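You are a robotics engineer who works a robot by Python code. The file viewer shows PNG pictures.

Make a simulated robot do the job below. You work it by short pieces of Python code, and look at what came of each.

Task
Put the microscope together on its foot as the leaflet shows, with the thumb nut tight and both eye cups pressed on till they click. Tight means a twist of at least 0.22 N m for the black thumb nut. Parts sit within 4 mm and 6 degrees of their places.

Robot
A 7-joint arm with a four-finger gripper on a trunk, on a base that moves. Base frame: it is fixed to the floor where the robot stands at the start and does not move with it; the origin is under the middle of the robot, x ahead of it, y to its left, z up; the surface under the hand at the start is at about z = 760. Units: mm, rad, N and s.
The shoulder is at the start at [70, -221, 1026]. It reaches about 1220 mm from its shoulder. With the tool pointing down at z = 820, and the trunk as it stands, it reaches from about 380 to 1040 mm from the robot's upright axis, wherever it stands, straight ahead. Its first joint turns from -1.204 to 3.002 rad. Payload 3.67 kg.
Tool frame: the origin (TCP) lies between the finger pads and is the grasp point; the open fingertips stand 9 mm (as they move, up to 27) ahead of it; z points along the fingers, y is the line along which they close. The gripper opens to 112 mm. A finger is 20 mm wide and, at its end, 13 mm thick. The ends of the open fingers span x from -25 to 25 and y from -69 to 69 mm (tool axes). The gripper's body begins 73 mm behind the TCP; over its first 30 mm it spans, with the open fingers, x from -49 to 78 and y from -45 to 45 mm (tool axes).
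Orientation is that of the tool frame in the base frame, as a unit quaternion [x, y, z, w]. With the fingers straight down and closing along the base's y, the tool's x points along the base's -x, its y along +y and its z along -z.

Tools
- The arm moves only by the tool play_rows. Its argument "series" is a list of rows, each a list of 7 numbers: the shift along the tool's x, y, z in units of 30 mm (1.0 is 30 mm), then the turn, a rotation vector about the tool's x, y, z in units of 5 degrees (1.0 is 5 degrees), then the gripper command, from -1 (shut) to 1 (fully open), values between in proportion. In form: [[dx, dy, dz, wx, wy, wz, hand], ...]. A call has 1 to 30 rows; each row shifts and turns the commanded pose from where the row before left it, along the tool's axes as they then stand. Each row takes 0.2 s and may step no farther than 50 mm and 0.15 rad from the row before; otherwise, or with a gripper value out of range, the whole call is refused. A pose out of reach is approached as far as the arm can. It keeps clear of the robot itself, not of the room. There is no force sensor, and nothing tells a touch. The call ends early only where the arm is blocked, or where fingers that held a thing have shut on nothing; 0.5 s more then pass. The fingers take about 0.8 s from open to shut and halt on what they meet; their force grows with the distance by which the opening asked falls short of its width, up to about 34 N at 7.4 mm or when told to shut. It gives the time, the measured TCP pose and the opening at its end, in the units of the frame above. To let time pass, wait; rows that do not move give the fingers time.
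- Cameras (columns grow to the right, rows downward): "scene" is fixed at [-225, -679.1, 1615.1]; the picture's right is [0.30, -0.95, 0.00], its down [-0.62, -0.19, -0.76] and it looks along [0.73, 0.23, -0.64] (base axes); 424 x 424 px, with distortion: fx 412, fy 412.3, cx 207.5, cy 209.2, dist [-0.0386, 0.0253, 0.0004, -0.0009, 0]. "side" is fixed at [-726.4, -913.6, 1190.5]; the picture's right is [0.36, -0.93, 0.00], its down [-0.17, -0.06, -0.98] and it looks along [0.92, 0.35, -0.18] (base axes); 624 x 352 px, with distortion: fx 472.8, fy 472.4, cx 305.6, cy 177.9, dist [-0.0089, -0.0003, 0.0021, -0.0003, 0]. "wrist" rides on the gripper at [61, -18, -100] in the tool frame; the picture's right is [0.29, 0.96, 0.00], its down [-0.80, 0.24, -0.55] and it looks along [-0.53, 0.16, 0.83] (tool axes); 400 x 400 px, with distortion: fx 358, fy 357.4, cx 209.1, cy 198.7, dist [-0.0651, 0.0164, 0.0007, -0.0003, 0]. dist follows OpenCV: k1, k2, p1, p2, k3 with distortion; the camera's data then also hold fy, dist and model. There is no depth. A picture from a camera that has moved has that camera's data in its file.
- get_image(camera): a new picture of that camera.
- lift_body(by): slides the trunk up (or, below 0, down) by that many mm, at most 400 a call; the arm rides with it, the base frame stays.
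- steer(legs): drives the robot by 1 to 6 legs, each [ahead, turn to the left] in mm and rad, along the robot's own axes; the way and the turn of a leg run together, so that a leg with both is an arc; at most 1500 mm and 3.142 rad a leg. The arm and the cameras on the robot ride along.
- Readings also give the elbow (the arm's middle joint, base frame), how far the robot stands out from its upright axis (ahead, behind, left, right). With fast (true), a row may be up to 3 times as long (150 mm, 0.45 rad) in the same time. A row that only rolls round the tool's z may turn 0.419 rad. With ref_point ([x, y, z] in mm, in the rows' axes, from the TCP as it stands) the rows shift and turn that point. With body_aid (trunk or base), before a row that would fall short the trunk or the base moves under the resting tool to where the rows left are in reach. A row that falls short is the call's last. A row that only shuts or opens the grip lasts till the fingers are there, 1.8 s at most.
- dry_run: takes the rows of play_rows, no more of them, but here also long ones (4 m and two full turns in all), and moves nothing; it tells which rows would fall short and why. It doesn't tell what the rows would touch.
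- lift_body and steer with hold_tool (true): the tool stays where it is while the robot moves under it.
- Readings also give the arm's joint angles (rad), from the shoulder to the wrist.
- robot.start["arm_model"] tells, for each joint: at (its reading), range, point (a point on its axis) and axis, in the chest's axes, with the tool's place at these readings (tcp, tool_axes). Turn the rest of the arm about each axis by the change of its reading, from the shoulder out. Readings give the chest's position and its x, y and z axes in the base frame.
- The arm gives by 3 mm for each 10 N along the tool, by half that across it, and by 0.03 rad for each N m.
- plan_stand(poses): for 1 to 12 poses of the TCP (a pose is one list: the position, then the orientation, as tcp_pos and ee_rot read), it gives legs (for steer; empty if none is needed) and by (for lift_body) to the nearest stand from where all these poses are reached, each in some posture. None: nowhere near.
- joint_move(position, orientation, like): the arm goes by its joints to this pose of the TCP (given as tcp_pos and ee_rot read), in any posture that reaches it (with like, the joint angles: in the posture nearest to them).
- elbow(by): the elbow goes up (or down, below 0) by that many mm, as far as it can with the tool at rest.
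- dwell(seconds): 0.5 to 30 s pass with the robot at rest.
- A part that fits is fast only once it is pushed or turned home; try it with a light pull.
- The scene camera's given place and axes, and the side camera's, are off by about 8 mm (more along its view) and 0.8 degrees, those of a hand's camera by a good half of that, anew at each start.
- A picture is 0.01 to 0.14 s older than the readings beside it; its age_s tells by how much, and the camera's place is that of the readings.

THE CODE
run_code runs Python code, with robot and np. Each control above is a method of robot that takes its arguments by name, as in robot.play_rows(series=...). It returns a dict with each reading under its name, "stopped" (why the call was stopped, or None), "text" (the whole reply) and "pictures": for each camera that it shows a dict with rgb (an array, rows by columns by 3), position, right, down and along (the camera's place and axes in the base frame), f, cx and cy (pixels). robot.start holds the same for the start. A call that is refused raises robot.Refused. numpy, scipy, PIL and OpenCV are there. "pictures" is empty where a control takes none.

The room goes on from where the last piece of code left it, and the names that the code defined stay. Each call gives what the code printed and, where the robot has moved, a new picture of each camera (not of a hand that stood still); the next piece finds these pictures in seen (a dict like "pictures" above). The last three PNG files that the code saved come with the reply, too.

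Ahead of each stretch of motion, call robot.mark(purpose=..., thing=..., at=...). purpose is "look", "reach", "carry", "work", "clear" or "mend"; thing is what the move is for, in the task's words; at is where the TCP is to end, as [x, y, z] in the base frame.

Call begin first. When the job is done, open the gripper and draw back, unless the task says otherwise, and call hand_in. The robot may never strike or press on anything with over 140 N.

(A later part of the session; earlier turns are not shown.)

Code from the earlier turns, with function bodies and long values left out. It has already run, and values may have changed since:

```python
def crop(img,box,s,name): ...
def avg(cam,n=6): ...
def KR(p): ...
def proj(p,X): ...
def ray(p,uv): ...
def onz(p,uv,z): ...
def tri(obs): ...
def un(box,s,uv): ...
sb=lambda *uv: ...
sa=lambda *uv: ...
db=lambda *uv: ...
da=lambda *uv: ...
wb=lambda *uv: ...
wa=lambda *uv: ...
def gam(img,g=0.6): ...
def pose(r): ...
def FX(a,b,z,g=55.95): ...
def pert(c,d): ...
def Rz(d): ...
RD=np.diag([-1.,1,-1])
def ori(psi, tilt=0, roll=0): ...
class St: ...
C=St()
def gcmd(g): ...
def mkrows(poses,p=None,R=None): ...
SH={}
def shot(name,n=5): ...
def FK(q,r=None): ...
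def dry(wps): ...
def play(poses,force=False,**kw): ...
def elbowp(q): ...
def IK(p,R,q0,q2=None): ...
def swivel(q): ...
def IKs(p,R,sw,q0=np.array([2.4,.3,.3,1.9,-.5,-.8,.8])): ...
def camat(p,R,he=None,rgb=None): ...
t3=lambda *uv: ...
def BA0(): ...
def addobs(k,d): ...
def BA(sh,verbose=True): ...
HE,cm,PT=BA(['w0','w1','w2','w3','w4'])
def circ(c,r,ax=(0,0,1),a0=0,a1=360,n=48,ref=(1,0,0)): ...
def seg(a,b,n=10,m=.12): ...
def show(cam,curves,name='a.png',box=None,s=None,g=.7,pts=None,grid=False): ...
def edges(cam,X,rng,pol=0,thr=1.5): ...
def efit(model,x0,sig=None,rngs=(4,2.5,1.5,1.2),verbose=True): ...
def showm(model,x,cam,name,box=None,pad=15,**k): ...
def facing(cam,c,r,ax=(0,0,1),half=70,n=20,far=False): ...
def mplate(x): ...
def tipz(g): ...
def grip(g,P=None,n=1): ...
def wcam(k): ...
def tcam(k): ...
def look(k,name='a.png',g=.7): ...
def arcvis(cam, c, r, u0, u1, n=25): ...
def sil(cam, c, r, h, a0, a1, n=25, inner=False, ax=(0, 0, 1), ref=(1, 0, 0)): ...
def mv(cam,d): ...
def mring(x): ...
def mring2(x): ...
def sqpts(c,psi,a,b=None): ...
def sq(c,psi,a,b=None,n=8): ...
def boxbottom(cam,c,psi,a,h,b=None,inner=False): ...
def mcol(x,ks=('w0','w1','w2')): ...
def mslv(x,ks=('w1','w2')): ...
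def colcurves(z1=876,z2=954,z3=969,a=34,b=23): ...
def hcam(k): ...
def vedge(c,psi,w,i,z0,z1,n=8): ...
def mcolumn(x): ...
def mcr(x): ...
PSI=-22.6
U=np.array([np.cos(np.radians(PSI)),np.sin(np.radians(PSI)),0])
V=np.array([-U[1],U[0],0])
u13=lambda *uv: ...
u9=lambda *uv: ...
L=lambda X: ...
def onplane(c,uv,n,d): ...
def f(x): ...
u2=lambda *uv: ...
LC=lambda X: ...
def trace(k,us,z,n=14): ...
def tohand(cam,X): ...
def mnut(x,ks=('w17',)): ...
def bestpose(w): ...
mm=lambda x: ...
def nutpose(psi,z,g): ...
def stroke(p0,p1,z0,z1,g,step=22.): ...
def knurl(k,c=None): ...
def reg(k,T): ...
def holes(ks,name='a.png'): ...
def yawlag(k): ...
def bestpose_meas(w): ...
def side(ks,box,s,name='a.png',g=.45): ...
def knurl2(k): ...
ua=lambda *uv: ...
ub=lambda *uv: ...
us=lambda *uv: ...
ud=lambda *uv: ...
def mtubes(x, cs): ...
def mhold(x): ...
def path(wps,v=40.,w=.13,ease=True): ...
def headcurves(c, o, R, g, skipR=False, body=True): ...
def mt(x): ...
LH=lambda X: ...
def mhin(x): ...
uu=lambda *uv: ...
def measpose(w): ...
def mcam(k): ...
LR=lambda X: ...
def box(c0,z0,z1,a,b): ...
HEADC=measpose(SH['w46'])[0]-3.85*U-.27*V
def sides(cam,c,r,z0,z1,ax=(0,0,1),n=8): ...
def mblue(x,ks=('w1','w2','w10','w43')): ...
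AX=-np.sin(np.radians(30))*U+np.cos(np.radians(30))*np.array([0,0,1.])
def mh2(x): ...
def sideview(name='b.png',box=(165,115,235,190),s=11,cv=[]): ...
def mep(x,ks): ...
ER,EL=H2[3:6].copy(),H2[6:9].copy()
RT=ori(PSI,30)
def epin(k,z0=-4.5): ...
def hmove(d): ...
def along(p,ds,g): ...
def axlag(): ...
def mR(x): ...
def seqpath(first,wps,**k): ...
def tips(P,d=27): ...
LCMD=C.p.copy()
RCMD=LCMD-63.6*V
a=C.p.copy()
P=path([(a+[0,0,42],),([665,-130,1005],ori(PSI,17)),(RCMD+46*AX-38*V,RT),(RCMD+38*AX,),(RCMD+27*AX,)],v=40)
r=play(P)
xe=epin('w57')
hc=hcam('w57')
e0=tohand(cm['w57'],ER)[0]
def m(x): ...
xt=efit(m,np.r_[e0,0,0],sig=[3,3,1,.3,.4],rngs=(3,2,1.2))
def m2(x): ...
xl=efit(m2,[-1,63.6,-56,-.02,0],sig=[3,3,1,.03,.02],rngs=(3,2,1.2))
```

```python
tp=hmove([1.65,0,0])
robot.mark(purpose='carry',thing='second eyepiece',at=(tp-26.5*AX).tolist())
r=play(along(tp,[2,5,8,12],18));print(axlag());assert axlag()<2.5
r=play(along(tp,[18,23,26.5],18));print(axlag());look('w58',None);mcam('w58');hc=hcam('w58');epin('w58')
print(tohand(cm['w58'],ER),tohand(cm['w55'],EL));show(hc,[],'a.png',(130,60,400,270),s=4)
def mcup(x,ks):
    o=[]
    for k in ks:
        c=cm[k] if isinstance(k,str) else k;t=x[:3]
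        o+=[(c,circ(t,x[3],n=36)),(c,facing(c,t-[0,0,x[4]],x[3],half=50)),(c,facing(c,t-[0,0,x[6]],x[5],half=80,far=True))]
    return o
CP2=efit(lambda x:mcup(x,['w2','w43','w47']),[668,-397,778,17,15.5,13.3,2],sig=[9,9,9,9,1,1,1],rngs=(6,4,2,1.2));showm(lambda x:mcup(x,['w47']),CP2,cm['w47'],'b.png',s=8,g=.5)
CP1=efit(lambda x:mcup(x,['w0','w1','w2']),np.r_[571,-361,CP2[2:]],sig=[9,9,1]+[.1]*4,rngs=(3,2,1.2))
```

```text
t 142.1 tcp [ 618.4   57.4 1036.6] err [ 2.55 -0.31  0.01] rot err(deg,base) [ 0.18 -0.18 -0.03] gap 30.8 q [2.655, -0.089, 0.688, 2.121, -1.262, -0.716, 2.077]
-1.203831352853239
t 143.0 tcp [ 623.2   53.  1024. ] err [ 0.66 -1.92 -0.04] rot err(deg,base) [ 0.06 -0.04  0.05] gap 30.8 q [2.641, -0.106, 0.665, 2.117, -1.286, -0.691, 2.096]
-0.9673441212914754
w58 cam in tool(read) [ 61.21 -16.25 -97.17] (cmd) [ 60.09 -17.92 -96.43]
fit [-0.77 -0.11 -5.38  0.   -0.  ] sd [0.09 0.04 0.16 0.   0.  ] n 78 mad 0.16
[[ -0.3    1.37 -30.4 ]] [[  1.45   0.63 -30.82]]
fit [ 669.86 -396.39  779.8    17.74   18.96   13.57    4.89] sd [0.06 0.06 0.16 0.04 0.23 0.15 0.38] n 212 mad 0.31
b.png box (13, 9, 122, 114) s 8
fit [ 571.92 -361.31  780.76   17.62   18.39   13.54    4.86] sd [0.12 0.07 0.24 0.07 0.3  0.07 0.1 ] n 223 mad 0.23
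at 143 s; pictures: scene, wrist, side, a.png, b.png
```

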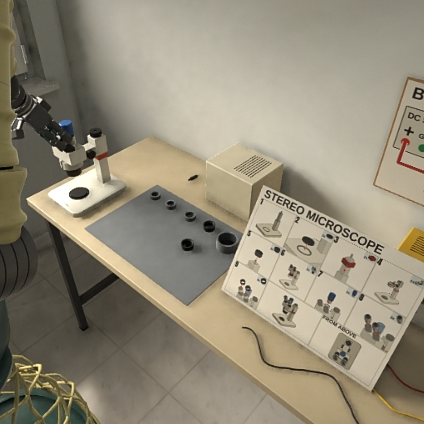

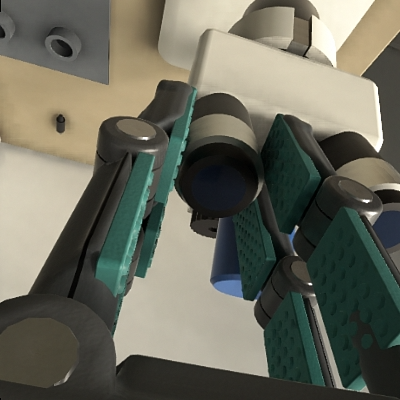

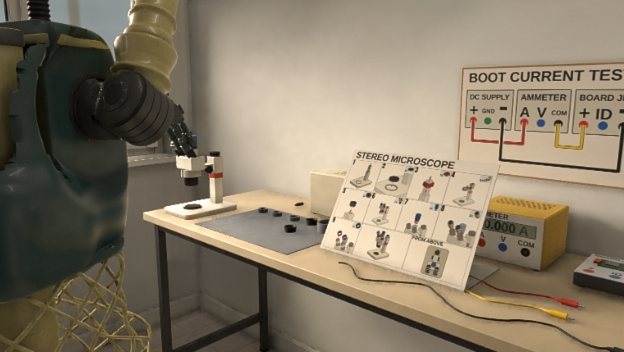

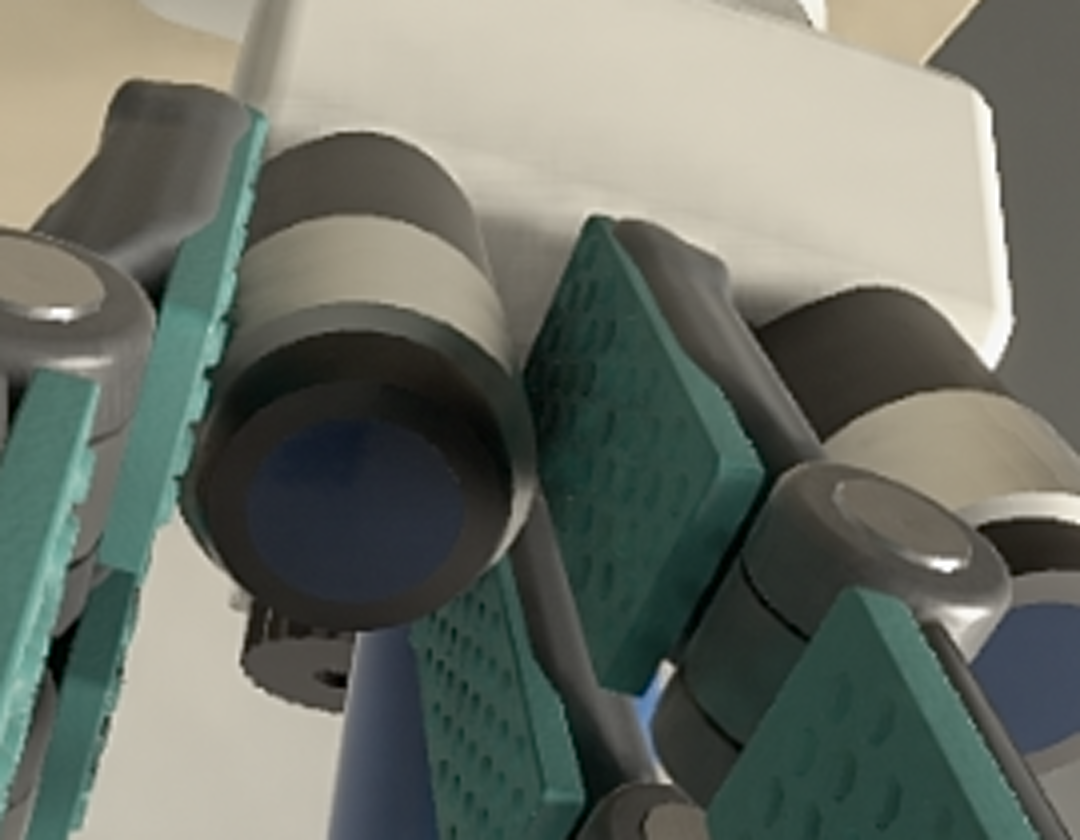

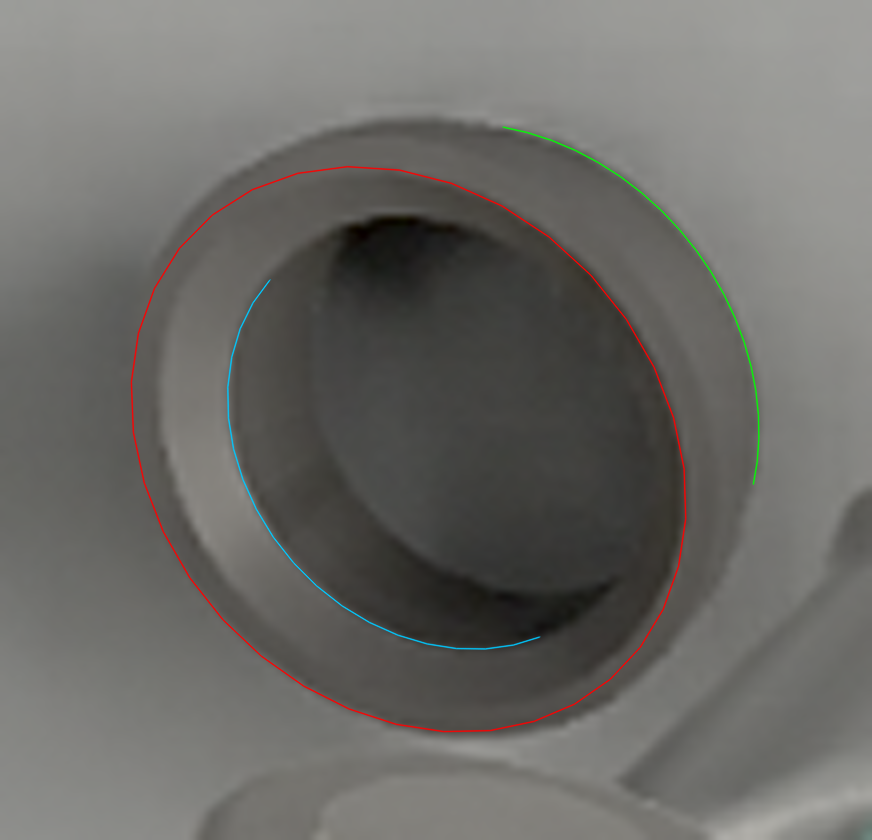

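```python
RCMD=C.p.copy();RMEAS=measpose(SH['w58'])[0]
a=C.p.copy()
robot.mark(purpose='clear',thing='second eyepiece',at=(a+40*AX).tolist())
P=seqpath([(a,RT,44),(a+14*AX,RT,44)],[(a+40*AX,),(a+44*AX-75*V,ori(PSI,26)),([660,-340,920],ori(PSI,3),52),([669.5,-395.5,828],ori(PSI),52)],v=42);tips(P)
robot.mark(purpose='reach',thing='first eye cup',at=[669.5,-395.5,793])
play(P);look('w59',None);mcam('w59');show(cm['w59'],[],'a.png',(150,70,280,200),s=8,g=.5)
show(cm['w28'],[],'b.png',(220,340,256,376),s=14,g=.5)
```

```text
[[-32.0, -31.0, 1001.0], [-39.0, -31.0, 1013.0], [-50.0, -30.0, 1033.0], [-61.0, -57.0, 1037.0], [-57.0, -104.0, 1038.0], [-42.0, -137.0, 1035.0], [-23.0, -170.0, 1028.0], [-0.0, -203.0, 1018.0], [24.0, -234.0, 1004.0], [49.0, -265.0, 987.0], [74.0, -294.0, 968.0], [97.0, -322.0, 948.0], [118.0, -347.0, 926.0], [135.0, -371.0, 904.0], [148.0, -392.0, 880.0], [160.0, -410.0, 846.0], [167.0, -423.0, 816.0], [170.0, -429.0, 801.0]]
t 148.0 tcp [ 669.  -396.7  828.1] err [-0.5 -1.2  0.1] rot err(deg,base) [0.02 0.11 0.11] gap 50.4 q [2.306, 0.764, 0.269, 1.918, -1.194, -0.766, 1.033]
w59 cam in tool(read) [ 58.48 -17.67 -97.68] (cmd) [ 58.25 -19.05 -97.9 ]
at 148 s; pictures: scene, wrist, side, a.png, b.png
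```

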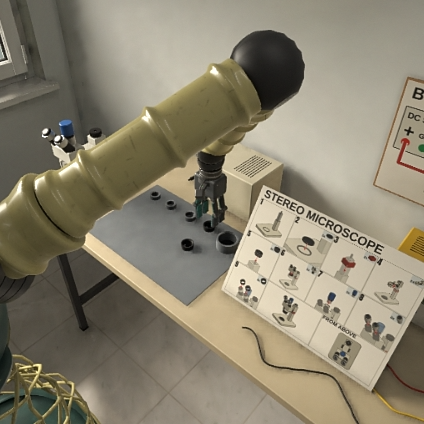

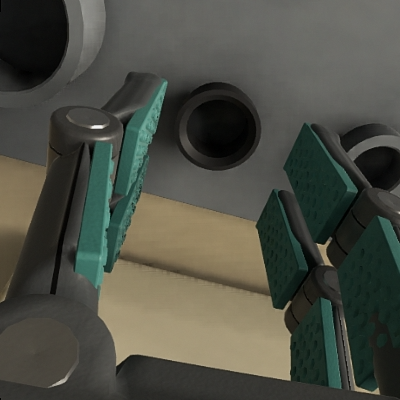

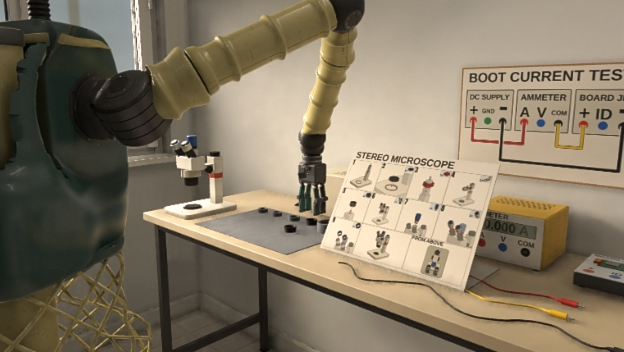

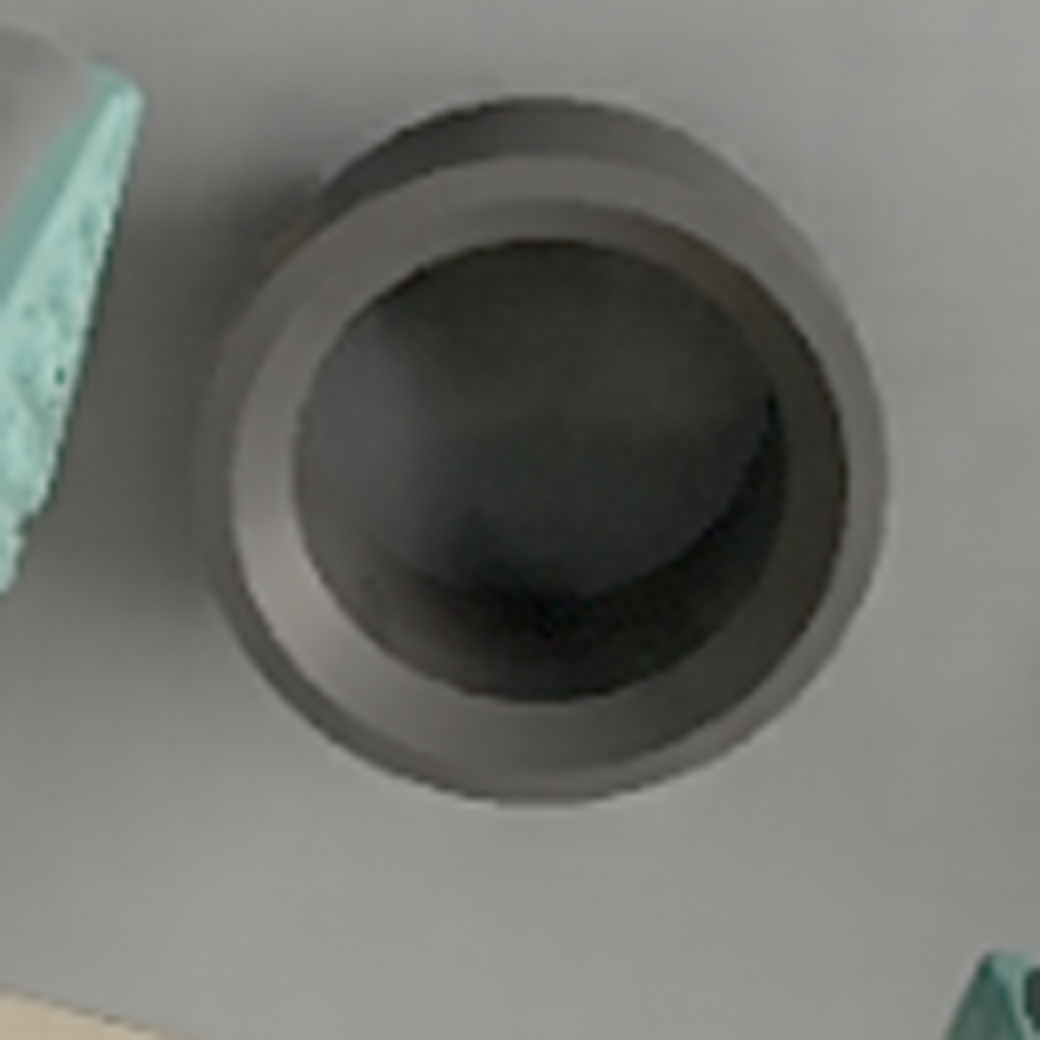

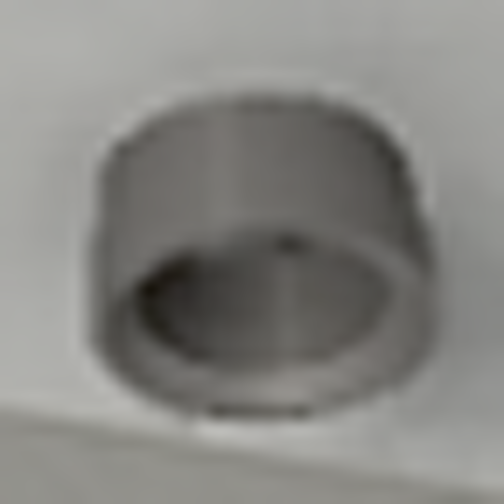

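```python
def mcup(x,ks,ax=(0,0,1)):
    o=[];ax=np.array(ax,float)
    for k in ks:
        c=cm[k] if isinstance(k,str) else k;t=x[:3]
        o+=[(c,circ(t,x[3],ax,n=36),0,.7),(c,facing(c,t-ax*x[4],x[3],ax,half=50),-1,.7),(c,circ(t-ax*x[6],x[5],ax,n=36),-1,.5),(c,circ(t,x[7],ax,n=36),0,.7),(c,facing(c,t-ax*x[4],x[5],ax,half=40,far=True,n=10),1,.7)]
    return o
CP2=efit(lambda x:mcup(x,['w2','w43','w47','w59']),[669.5,-395.5,777.5,18.5,15,13.4,3,16.5],sig=[9,9,9,9,2,1,2,1],rngs=(3,2,1.5,1));showm(lambda x:mcup(x,['w59']),CP2,cm['w59'],'a.png',s=6,g=.5);showm(lambda x:mcup(x,['w47']),CP2,cm['w47'],'b.png',s=6,g=.5)
CP1=efit(lambda x:mcup(x,['w0','w1','w2','w10','w43']),np.r_[571,-361,CP2[2:]],sig=[9,9,1]+[.05]*5,rngs=(3,2,1.2))
x=efit(lambda x:mcup(x,['w59']),CP2,sig=[9,9,1]+[.03]*5,rngs=(2,1.2));print(tohand(cm['w59'],x[:3]))
```

```text
fit [ 669.75 -396.22  778.25   18.61   14.92   13.85    3.75   16.91] sd [0.04 0.04 0.12 0.04 0.19 0.03 0.13 0.04] n 393 mad 0.38
a.png box (160, 69, 274, 187) s 6
b.png box (13, 8, 123, 115) s 6
fit [ 571.42 -361.23  779.51   18.42   14.92   13.57    3.7    16.84] sd [0.05 0.04 0.11 0.04 0.05 0.05 0.08 0.04] n 449 mad 0.35
fit [ 669.95 -396.18  777.98   18.6    14.92   13.84    3.76   16.93] sd [0.15 0.05 0.33 0.03 0.03 0.03 0.03 0.03] n 61 mad 0.53
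[[ -0.04   0.61 -49.97]]
at 148 s; pictures: a.png, b.png
```

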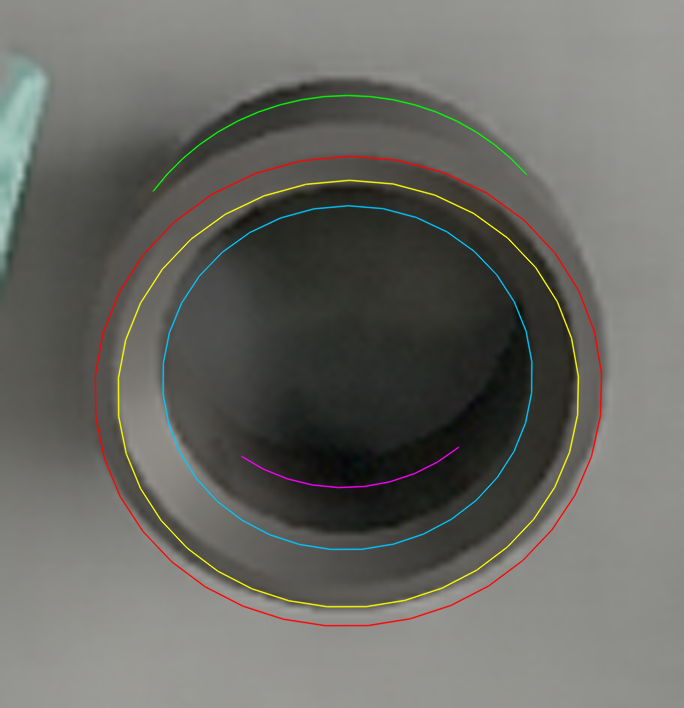

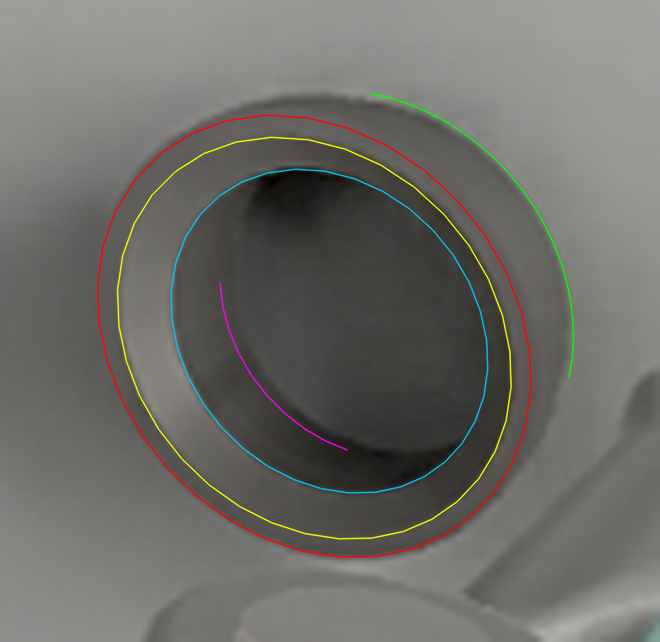

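```python
def mm2(x): return mcup(x,[mv(cm['w2'],x[8:11]),mv(cm['w43'],x[11:14]),mv(cm['w47'],x[14:17]),cm['w59']])
x0=np.r_[CP2[:2]-2*U[:2],778,18.7,16,13.6,3,16.7,np.tile(-1.3*U,3)]
x=efit(mm2,x0,sig=[9,9,2,9,2,1,2,1]+[.6]*9,rngs=(2,1.5,1));CP2=x[:8];showm(mm2,x,cm['w59'],'a.png',s=6,g=.5);print(tohand(cm['w59'],x[:3]))
```

```text
fit [ 666.98 -396.21  780.34   18.78   16.7    13.63    2.98   16.62   -2.01   -0.19    0.61   -1.16    0.94   -0.16   -2.11   -1.48   -0.64] sd [0.28 0.03 0.66 0.08 0.14 0.06 0.08 0.07 0.63 0.3  0.72 0.22 0.1  0.51 0.15 0.33 0.29] n 474 mad 0.13
a.png box (158, 63, 275, 185) s 6
[[ -2.77  -0.54 -47.61]]
at 148 s; pictures: a.png
```

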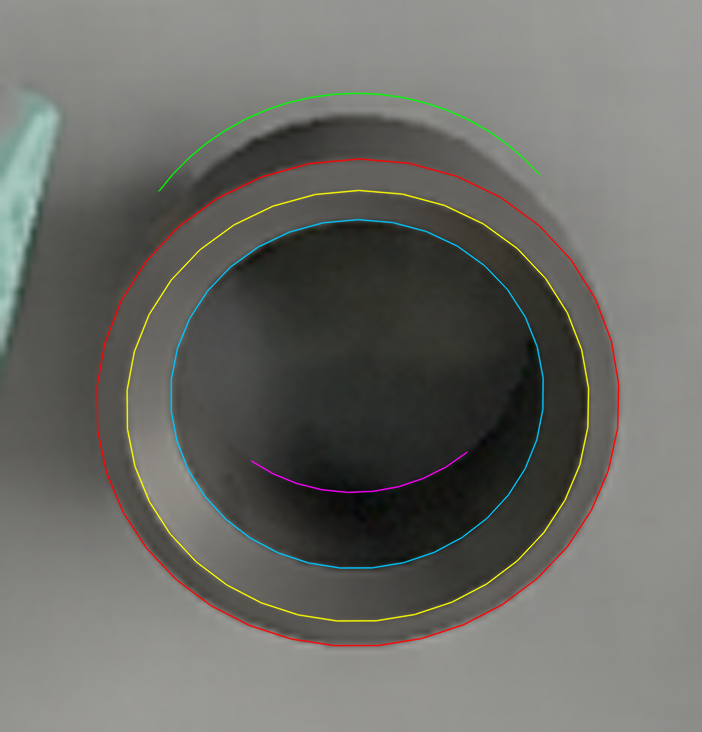

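```python
def cupin(k,z0=-13,rngs=(4,2,1.2),name=None,x0=None):
    hc=hcam(k)
    def m(x):
        ax=np.array([x[3],x[4],1.]);ax/=np.linalg.norm(ax);t=x[:3]
        return [(hc,circ(t,18.78,ax,n=48),0,.7),(hc,circ(t-ax*2.98,13.63,ax,n=36),0,.5),(hc,circ(t,16.62,ax,n=36),0,.6),(hc,facing(hc,t-ax*16.7,13.63,ax,half=45,far=True,n=12),1,.7),(hc,facing(hc,t-ax*16.7,x[5],ax,half=45,n=12),-1,.7)]
    x=efit(m,[0,0,z0,0,0,17.2] if x0 is None else x0,sig=[2,2,2,.03,.01,.3],rngs=rngs,verbose=False);print(k,'cup in hand',x*[1,1,1,57.3,57.3,1])
    if name:showm(m,x,hc,name,(150,70,290,240),s=5,g=.5)
    return x
robot.mark(purpose='reach',thing='first eye cup',at=[667.5,-395.1,793])
P=path([([667.5,-395.1,793],)],v=22);r=play(P+grip(22,P));look('w60',None);mcam('w60');xc=cupin('w60',name='b.png')
assert 31<r['finger_gap']<39
LT=LCMD-5*AX;RTP=RCMD-5.3*AX-1.3*(RT@RD)[:,0]   # eyepiece tops, as commanded poses
robot.mark(purpose='carry',thing='first eye cup',at=(LT+21*AX).tolist())
a=C.p.copy()
P=path([(a+[0,5,45],),([650,-170,1010],ori(PSI,17)),(RTP+62*AX-30*V,RT),(LT+48*AX,),(LT+37*AX,)],v=42);tips(P,30)
r=play(P);look('w61','a.png');mcam('w61');xc=cupin('w61',name='c.png',x0=xc)
```

```text
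t 149.7 tcp [ 669.3 -395.5  794.2] err [ 1.8 -0.4  1.2] rot err(deg,base) [0.04 0.22 0.23] gap 35.5 q [2.244, 0.749, 0.267, 1.904, -1.222, -0.716, 1.054]
w60 cam in tool(read) [ 60.51 -17.69 -97.75] (cmd) [ 58.24 -17.53 -99.2 ]
w60 cup in hand [  0.23  -0.34 -13.09  -0.07   0.28  17.24]
b.png box (150, 70, 290, 240) s 5
[[168.0, -428.0, 784.0], [166.0, -422.0, 819.0], [160.0, -407.0, 849.0], [150.0, -383.0, 878.0], [136.0, -353.0, 904.0], [120.0, -320.0, 929.0], [104.0, -285.0, 950.0], [87.0, -251.0, 969.0], [70.0, -221.0, 985.0], [49.0, -192.0, 1001.0], [23.0, -164.0, 1016.0], [-5.0, -137.0, 1029.0], [-31.0, -108.0, 1039.0], [-53.0, -77.0, 1045.0], [-65.0, -42.0, 1046.0], [-65.0, 7.0, 1042.0], [-56.0, 31.0, 1035.0], [-48.0, 33.0, 1025.0]]
t 154.3 tcp [ 630.2  119.4 1050.5] err [-0.92 -0.84  0.01] rot err(deg,base) [-0.12 -0.12  0.24] gap 35.5 q [2.615, -0.136, 0.764, 1.998, -1.18, -0.799, 2.021]
w61 cam in tool(read) [ 60.72 -18.4  -97.24] (cmd) [ 61.36 -19.89 -97.33]
w61 cup in hand [  0.35  -0.3  -13.33  -0.32   0.24  17.34]
c.png box (150, 70, 290, 240) s 5
at 154 s; pictures: scene, wrist, side, b.png, a.png, c.png
```

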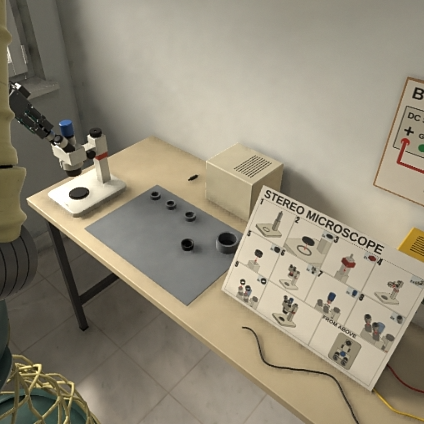

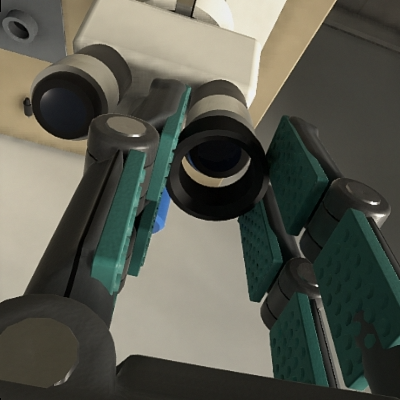

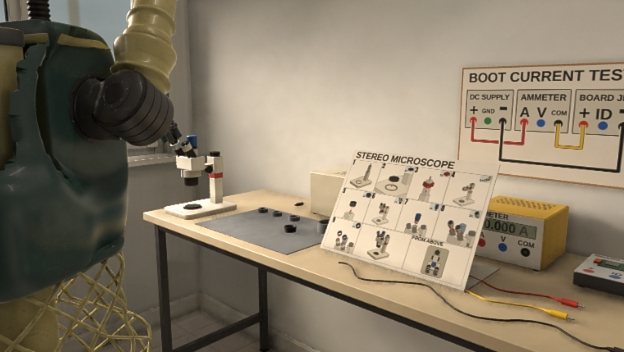

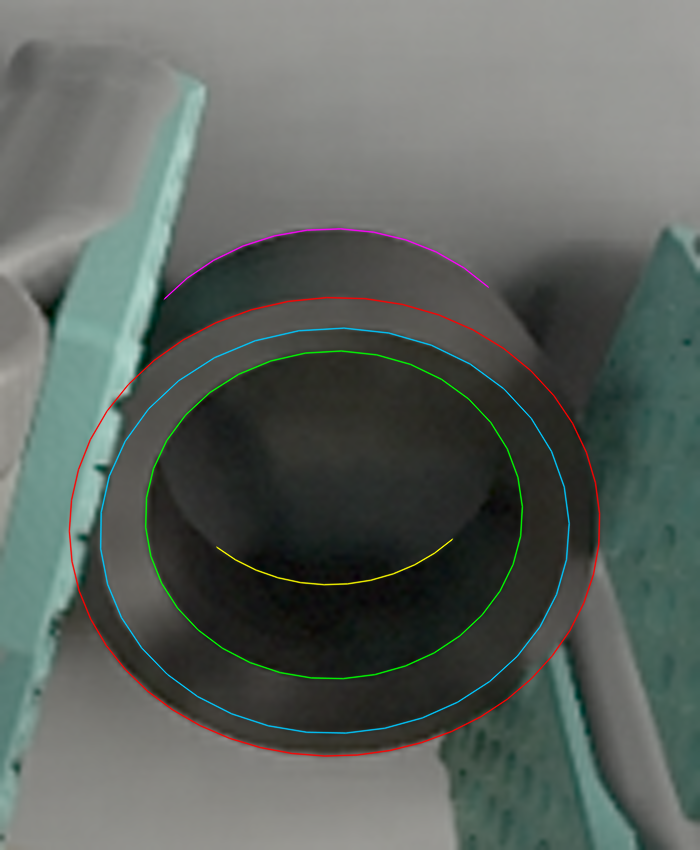

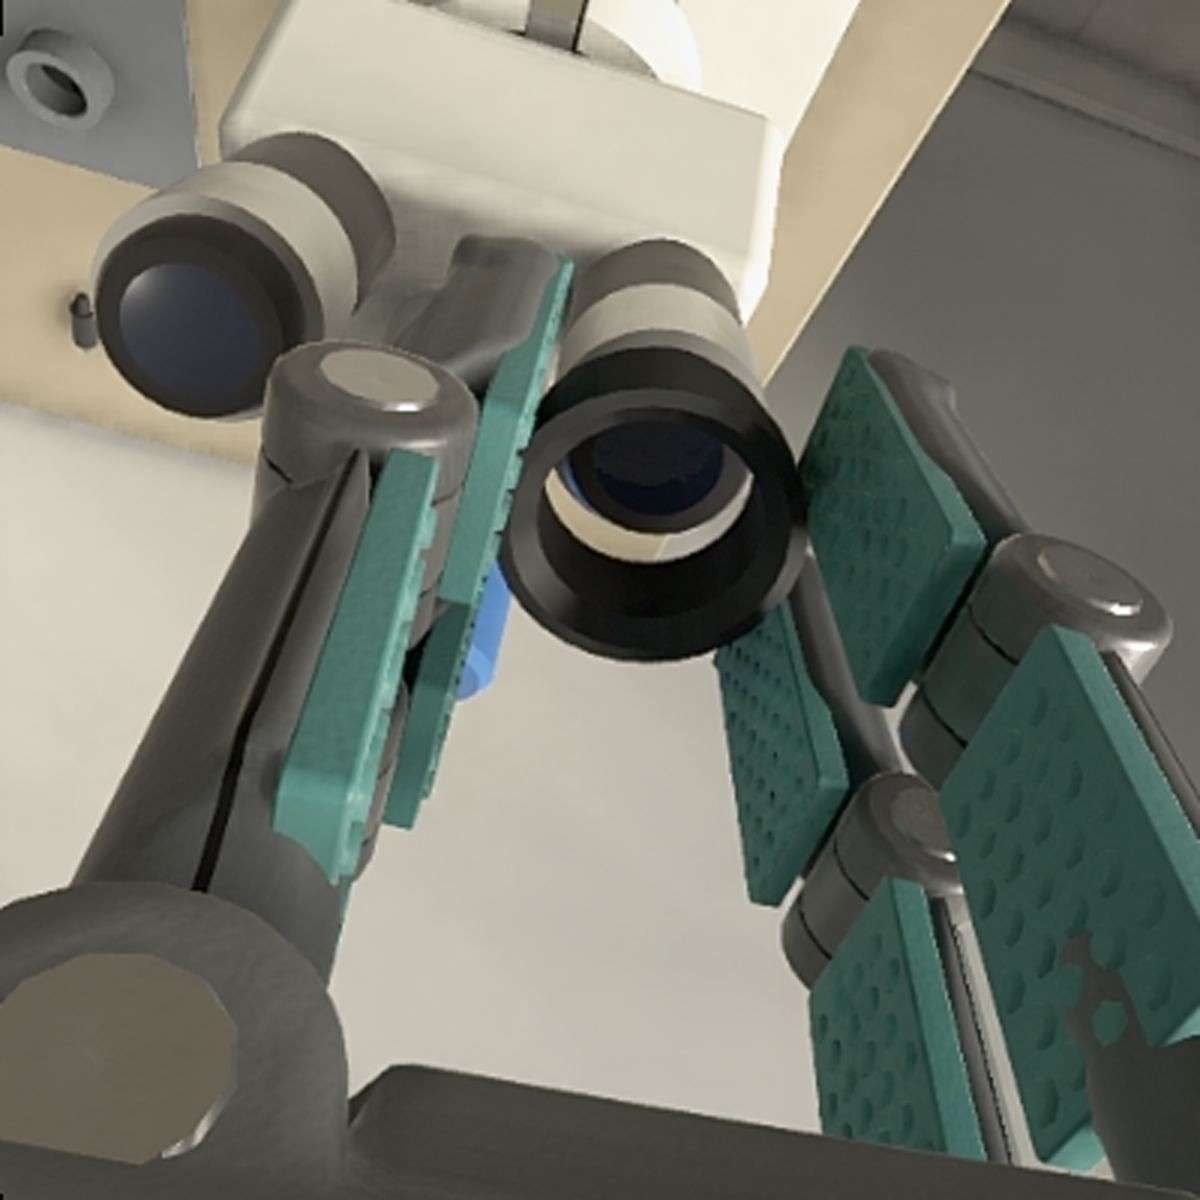

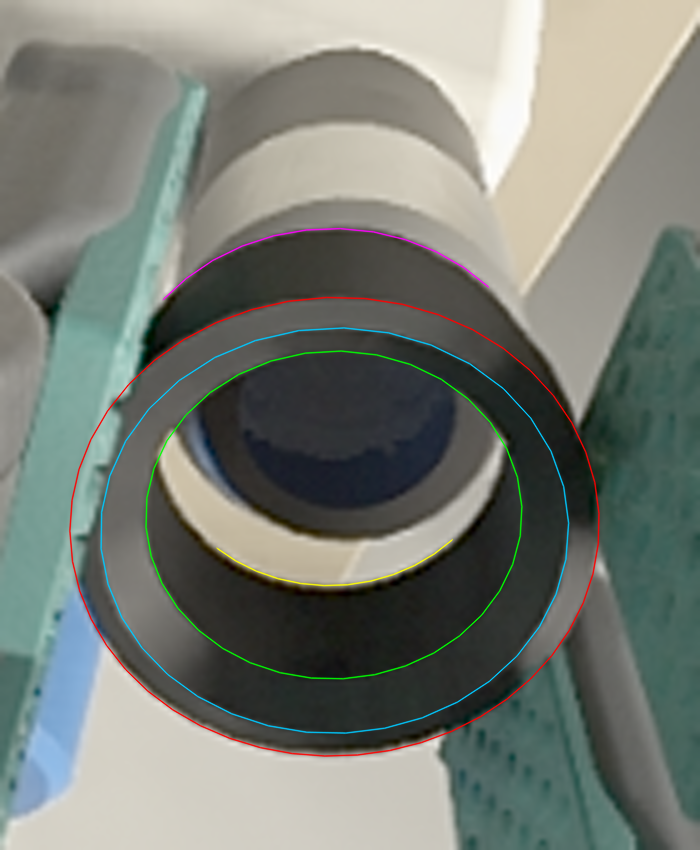

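```python
hc=hcam('w61');e0=tohand(cm['w61'],[EL+26*AX,ER+26*AX]);print(e0)
def mthru(x,hc):
    t=x[:3];ax=np.array([x[3],x[4],1.])
    return [(hc,facing(hc,t-1.3*ax,13.23,ax,half=55,far=True),-1),(hc,facing(hc,t,9.13,ax,half=85,far=True),0,.6),(hc,facing(hc,t-27.4*ax,16,ax,half=55),1)]
def mfree(x,hc,a0=-80):
    t=x[:3];ax=np.array([x[3],x[4],1.])
    return [(hc,circ(t,9.13,ax,n=30),0,.5),(hc,facing(hc,t-7.54*ax,13.23,ax,half=70),-1),(hc,facing(hc,t-27.4*ax,16,ax,half=55),1),(hc,facing(hc,t-1.3*ax,13.23,ax,half=40,far=True),-1)]
xr=efit(lambda x:mfree(x,hc),np.r_[e0[1],0,0],sig=[3,3,2,.02,.02],rngs=(4,2,1.2))
xl=efit(lambda x:mthru(x,hc),np.r_[xr[:3]+[0,63.6,0],0,0],sig=[3,3,.6,.02,.02],rngs=(3,2,1.2));showm(lambda x:mthru(x,hc)+mfree(xr,hc),xl,hc,'a.png',(20,35,280,200),s=4);print(xl[3:]*57.3,xr[3:]*57.3)
```

```text
[[  2.73   1.69 -37.45]
 [  2.76 -61.91 -36.71]]
fit [  2.09 -62.91 -38.34  -0.    -0.  ] sd [0.09 0.07 0.19 0.   0.  ] n 88 mad 0.13
fit [  2.32   1.79 -39.19   0.02   0.  ] sd [0.42 0.16 0.63 0.01 0.01] n 60 mad 0.07
a.png box (20, 35, 280, 200) s 4
[0.93 0.05] [-0.12 -0.27]
at 154 s; pictures: a.png
```

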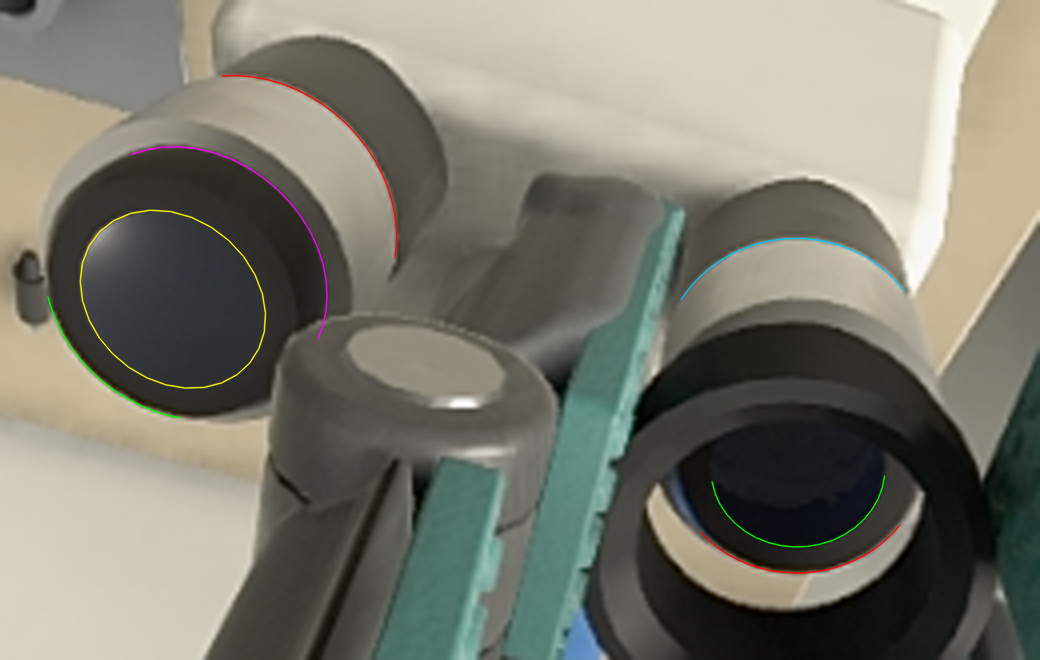

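```python
tp=hmove([1.3,1.6,0])
robot.mark(purpose='carry',thing='first eye cup',at=(tp-15*AX).tolist())
r=play(along(tp,[4,8,11.5,15],22));print(axlag());look('w62',None);mcam('w62');hc=hcam('w62');xc2=cupin('w62',name='a.png',x0=xc)
def refR(k):
    hc=hcam(k);e=tohand(cm[k],ER+24.5*AX)[0]+[-.5,-.7,0]
    return efit(lambda x:mfree(x,hc),np.r_[e,0,0],sig=[3,3,2,.01,.01],rngs=(5,2,1.2))
refR('w62')
```

```text
t 155.3 tcp [ 638.9  117.8 1039.8] err [-0.8  -0.6   1.65] rot err(deg,base) [-0.12 -0.12  0.24] gap 35.5 q [2.597, -0.148, 0.745, 1.986, -1.19, -0.784, 2.025]
1.6736291632300637
w62 cam in tool(read) [ 61.03 -17.72 -98.11] (cmd) [ 60.84 -18.94 -99.61]
w62 cup in hand [  0.1   -0.36 -12.83   0.54   0.57  17.07]
a.png box (150, 70, 290, 240) s 5
fit [  0.41 -64.98 -25.21  -0.    -0.  ] sd [0.08 0.06 0.15 0.   0.  ] n 90 mad 0.16
at 155 s; pictures: scene, wrist, side, a.png
```

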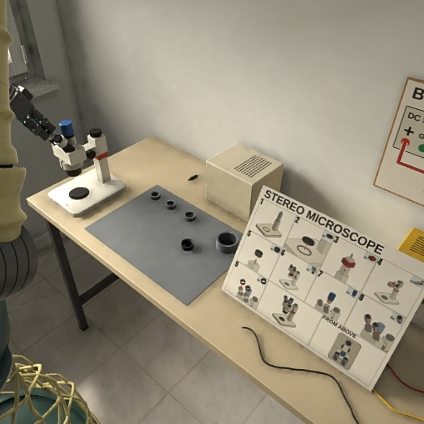

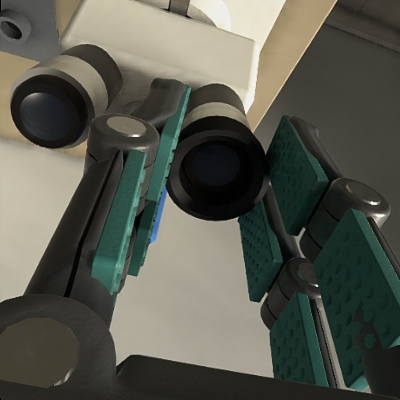

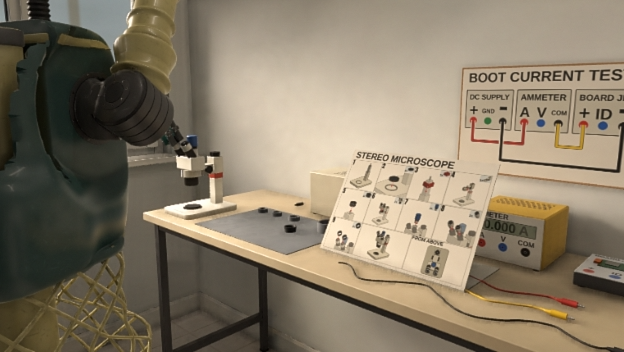

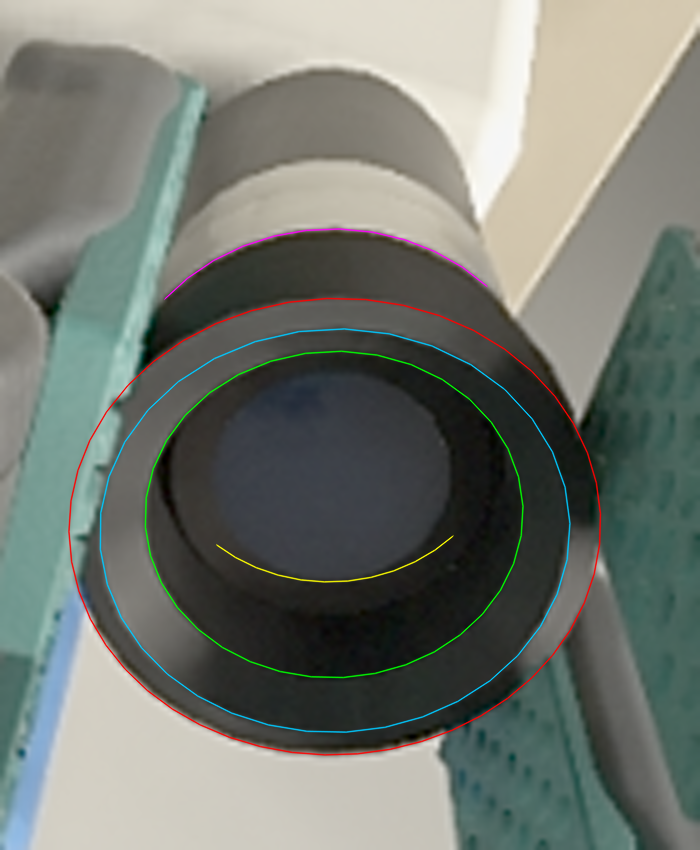

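```python
def lens(k,z0):
    hc=hcam(k);return efit(lambda x:[(hc,circ(x,9.13,n=40),0,.3)],[.3,-.35,z0],sig=[.02,.5,5],rngs=(4,2,1.2),verbose=False)
print(lens('w62',-25))
robot.mark(purpose='work',thing='first eye cup',at=(tp-22*AX).tolist())
r=play(along(tp,[18.5,22],22));print(axlag());look('w63',None);mcam('w63');xc2=cupin('w63',name='a.png',x0=xc);x=refR('w63');print(lens('w63',x[2]))
```

```text
[  0.32  -0.36 -23.19]
t 155.9 tcp [ 639.4  117.8 1039.7] err [-3.53  0.75  7.61] rot err(deg,base) [ 0.01 -0.14  0.16] gap 35.5 q [2.597, -0.152, 0.742, 1.983, -1.192, -0.78, 2.025]
8.647018577605744
w63 cam in tool(read) [ 61.04 -17.38 -99.04] (cmd) [  60.49  -18.4  -107.22]
w63 cup in hand [  0.14  -0.39 -12.84   0.65   0.32  17.1 ]
a.png box (150, 70, 290, 240) s 5
fit [ -0.01 -64.88 -24.84  -0.     0.  ] sd [0.08 0.06 0.15 0.   0.  ] n 90 mad 0.08
[  0.32  -0.35 -23.2 ]
at 156 s; pictures: scene, wrist, side, a.png
```

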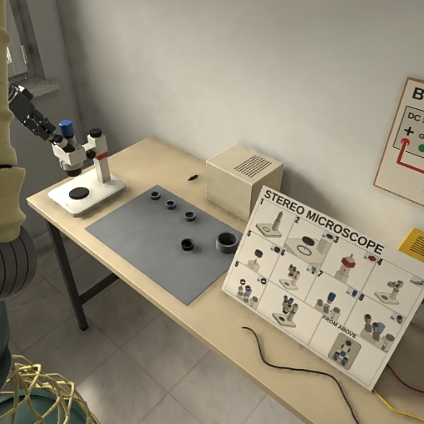

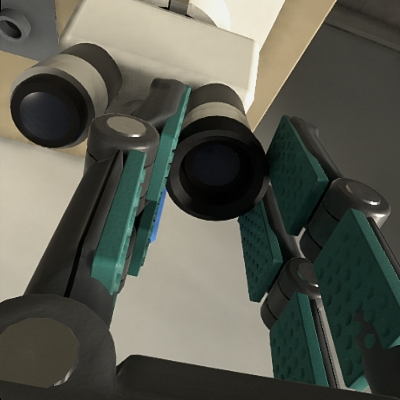

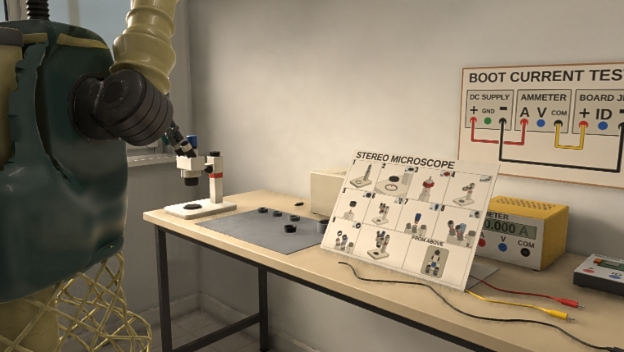

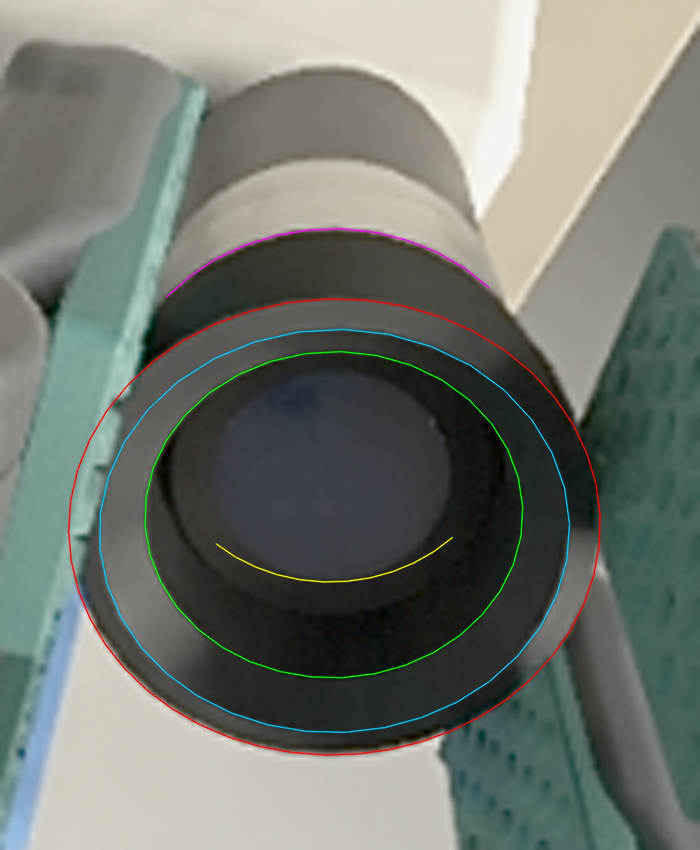

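```python
robot.mark(purpose='work',thing='first eye cup',at=(tp-9*AX).tolist())
r=play(along(tp,[14,9],22));print(axlag());look('w64',None);mcam('w64');xc2=cupin('w64',name='a.png',x0=xc);x=refR('w64');print(lens('w64',-24),lens('w64',-27))
```

```text
t 156.7 tcp [ 638.3  119.1 1042.2] err [ 1.37 -0.45 -1.15] rot err(deg,base) [ 0.01 -0.    0.29] gap 34.8 q [2.597, -0.141, 0.752, 1.988, -1.194, -0.791, 2.025]
-1.5454580861697607
w64 cam in tool(read) [ 60.46 -18.39 -98.76] (cmd) [ 59.7 -18.8 -97. ]
w64 cup in hand [  0.15  -0.37 -12.86   0.73   0.45  17.1 ]
a.png box (150, 70, 290, 240) s 5
fit [ -0.28 -64.2  -27.61  -0.     0.01] sd [0.08 0.07 0.16 0.   0.  ] n 90 mad 0.09
[  0.32  -0.36 -23.23] [  0.3   -0.01 -27.04]
at 157 s; pictures: scene, wrist, side, a.png
```

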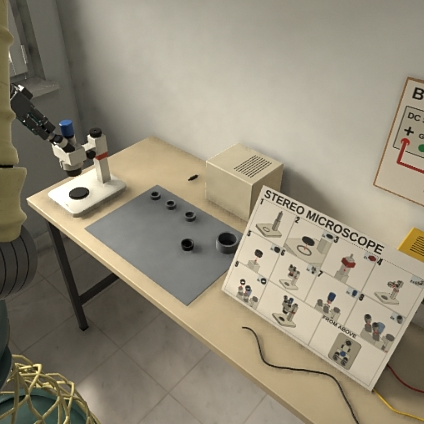

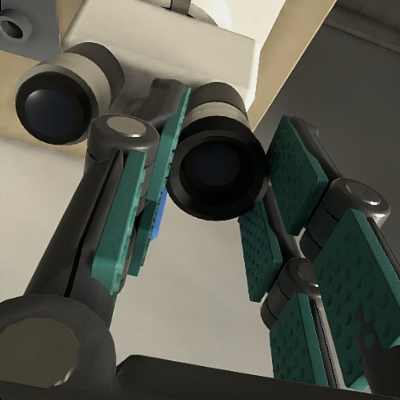

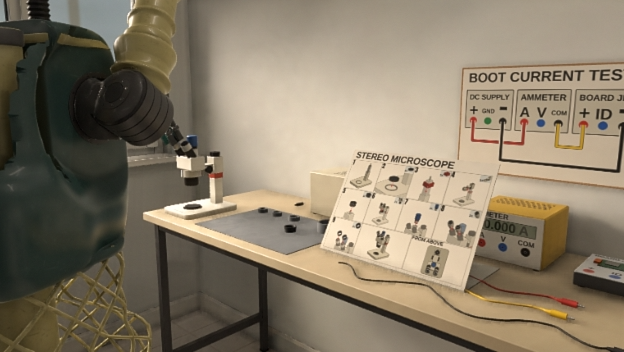

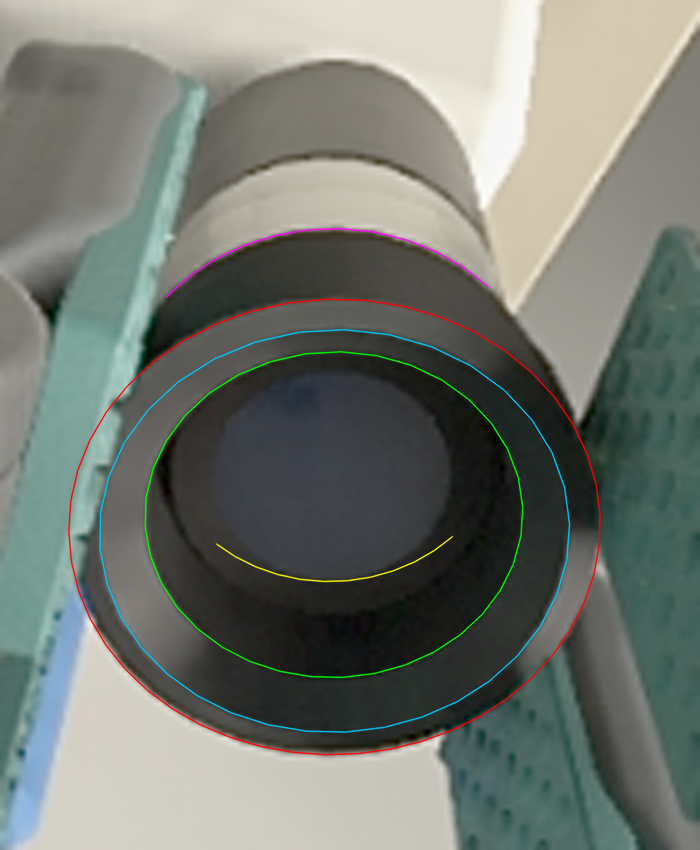

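```python
robot.mark(purpose='work',thing='first eye cup',at=(tp-15.5*AX).tolist())
r=play(along(tp,[13,15.5],22));print(axlag());LCUP=C.p.copy()
a=tp-13.5*AX
robot.mark(purpose='clear',thing='first eye cup',at=(a+30*AX).tolist())
P=seqpath([(C.p.copy(),RT,48),(a+12*AX,RT,48)],[(a+32*AX,),(a+38*AX-120*V,ori(PSI,26)),([580,-310,920],ori(PSI,3),52),([571.3,-361.2,828],ori(PSI),52)],v=42);tips(P)
robot.mark(purpose='reach',thing='second eye cup',at=[571.3,-361.2,793])
play(P);look('w65',None);mcam('w65')
def mcup3(x,c):
    t=x[:3];return [(c,circ(t,18.78,n=48),0,.7),(c,circ(t-[0,0,2.98],13.63,n=36),0,.5),(c,circ(t,16.62,n=36),0,.6),(c,facing(c,t-[0,0,16.7],17.2,half=45,n=12),-1,.7)]
best=[]
for du in(-2,0,2):
    for dv in(-2,0,2):
        x=efit(lambda x:mcup3(x,cm['w65']),np.array([571.3,-361.2,780.3])+du*U+dv*V,sig=[9,9,.7],rngs=(2.5,1.5,.8),verbose=False);best.append((sum(e[2].sum() for e in efit.E),x))
n,x=max(best,key=lambda b:b[0]);print(n,x,tohand(cm['w65'],x));showm(lambda x:mcup3(x,cm['w65']),x,cm['w65'],'a.png',s=5,g=.5);CQ=x
```

```text
t 157.3 tcp [ 639.2  118.6 1040. ] err [-0.73  0.3   2.28] rot err(deg,base) [ 0.04 -0.04  0.16] gap 34.8 q [2.594, -0.147, 0.747, 1.984, -1.196, -0.787, 2.028]
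2.1924581710293527
[[-41.0, 34.0, 1014.0], [-48.0, 34.0, 1026.0], [-57.0, 34.0, 1044.0], [-69.0, 10.0, 1047.0], [-71.0, -36.0, 1048.0], [-64.0, -81.0, 1048.0], [-51.0, -114.0, 1046.0], [-38.0, -149.0, 1038.0], [-23.0, -184.0, 1027.0], [-9.0, -220.0, 1012.0], [5.0, -255.0, 993.0], [19.0, -288.0, 973.0], [32.0, -320.0, 951.0], [43.0, -349.0, 928.0], [53.0, -374.0, 904.0], [60.0, -395.0, 879.0], [64.0, -415.0, 846.0], [66.0, -428.0, 816.0], [67.0, -435.0, 801.0]]
t 161.9 tcp [ 572.6 -363.   827.2] err [ 1.3 -1.8 -0.8] rot err(deg,base) [ 0.13  0.09 -0.24] gap 50.8 q [2.417, 0.764, 0.164, 2.168, -1.365, -0.686, 1.271]
w65 cam in tool(read) [ 60.74 -16.44 -98.28] (cmd) [ 58.68 -17.5  -97.6 ]
129 [ 570.33 -361.83  780.18] [[ -2.53  -0.39 -47.05]]
a.png box (158, 67, 275, 186) s 5
at 162 s; pictures: scene, wrist, side, a.png
```

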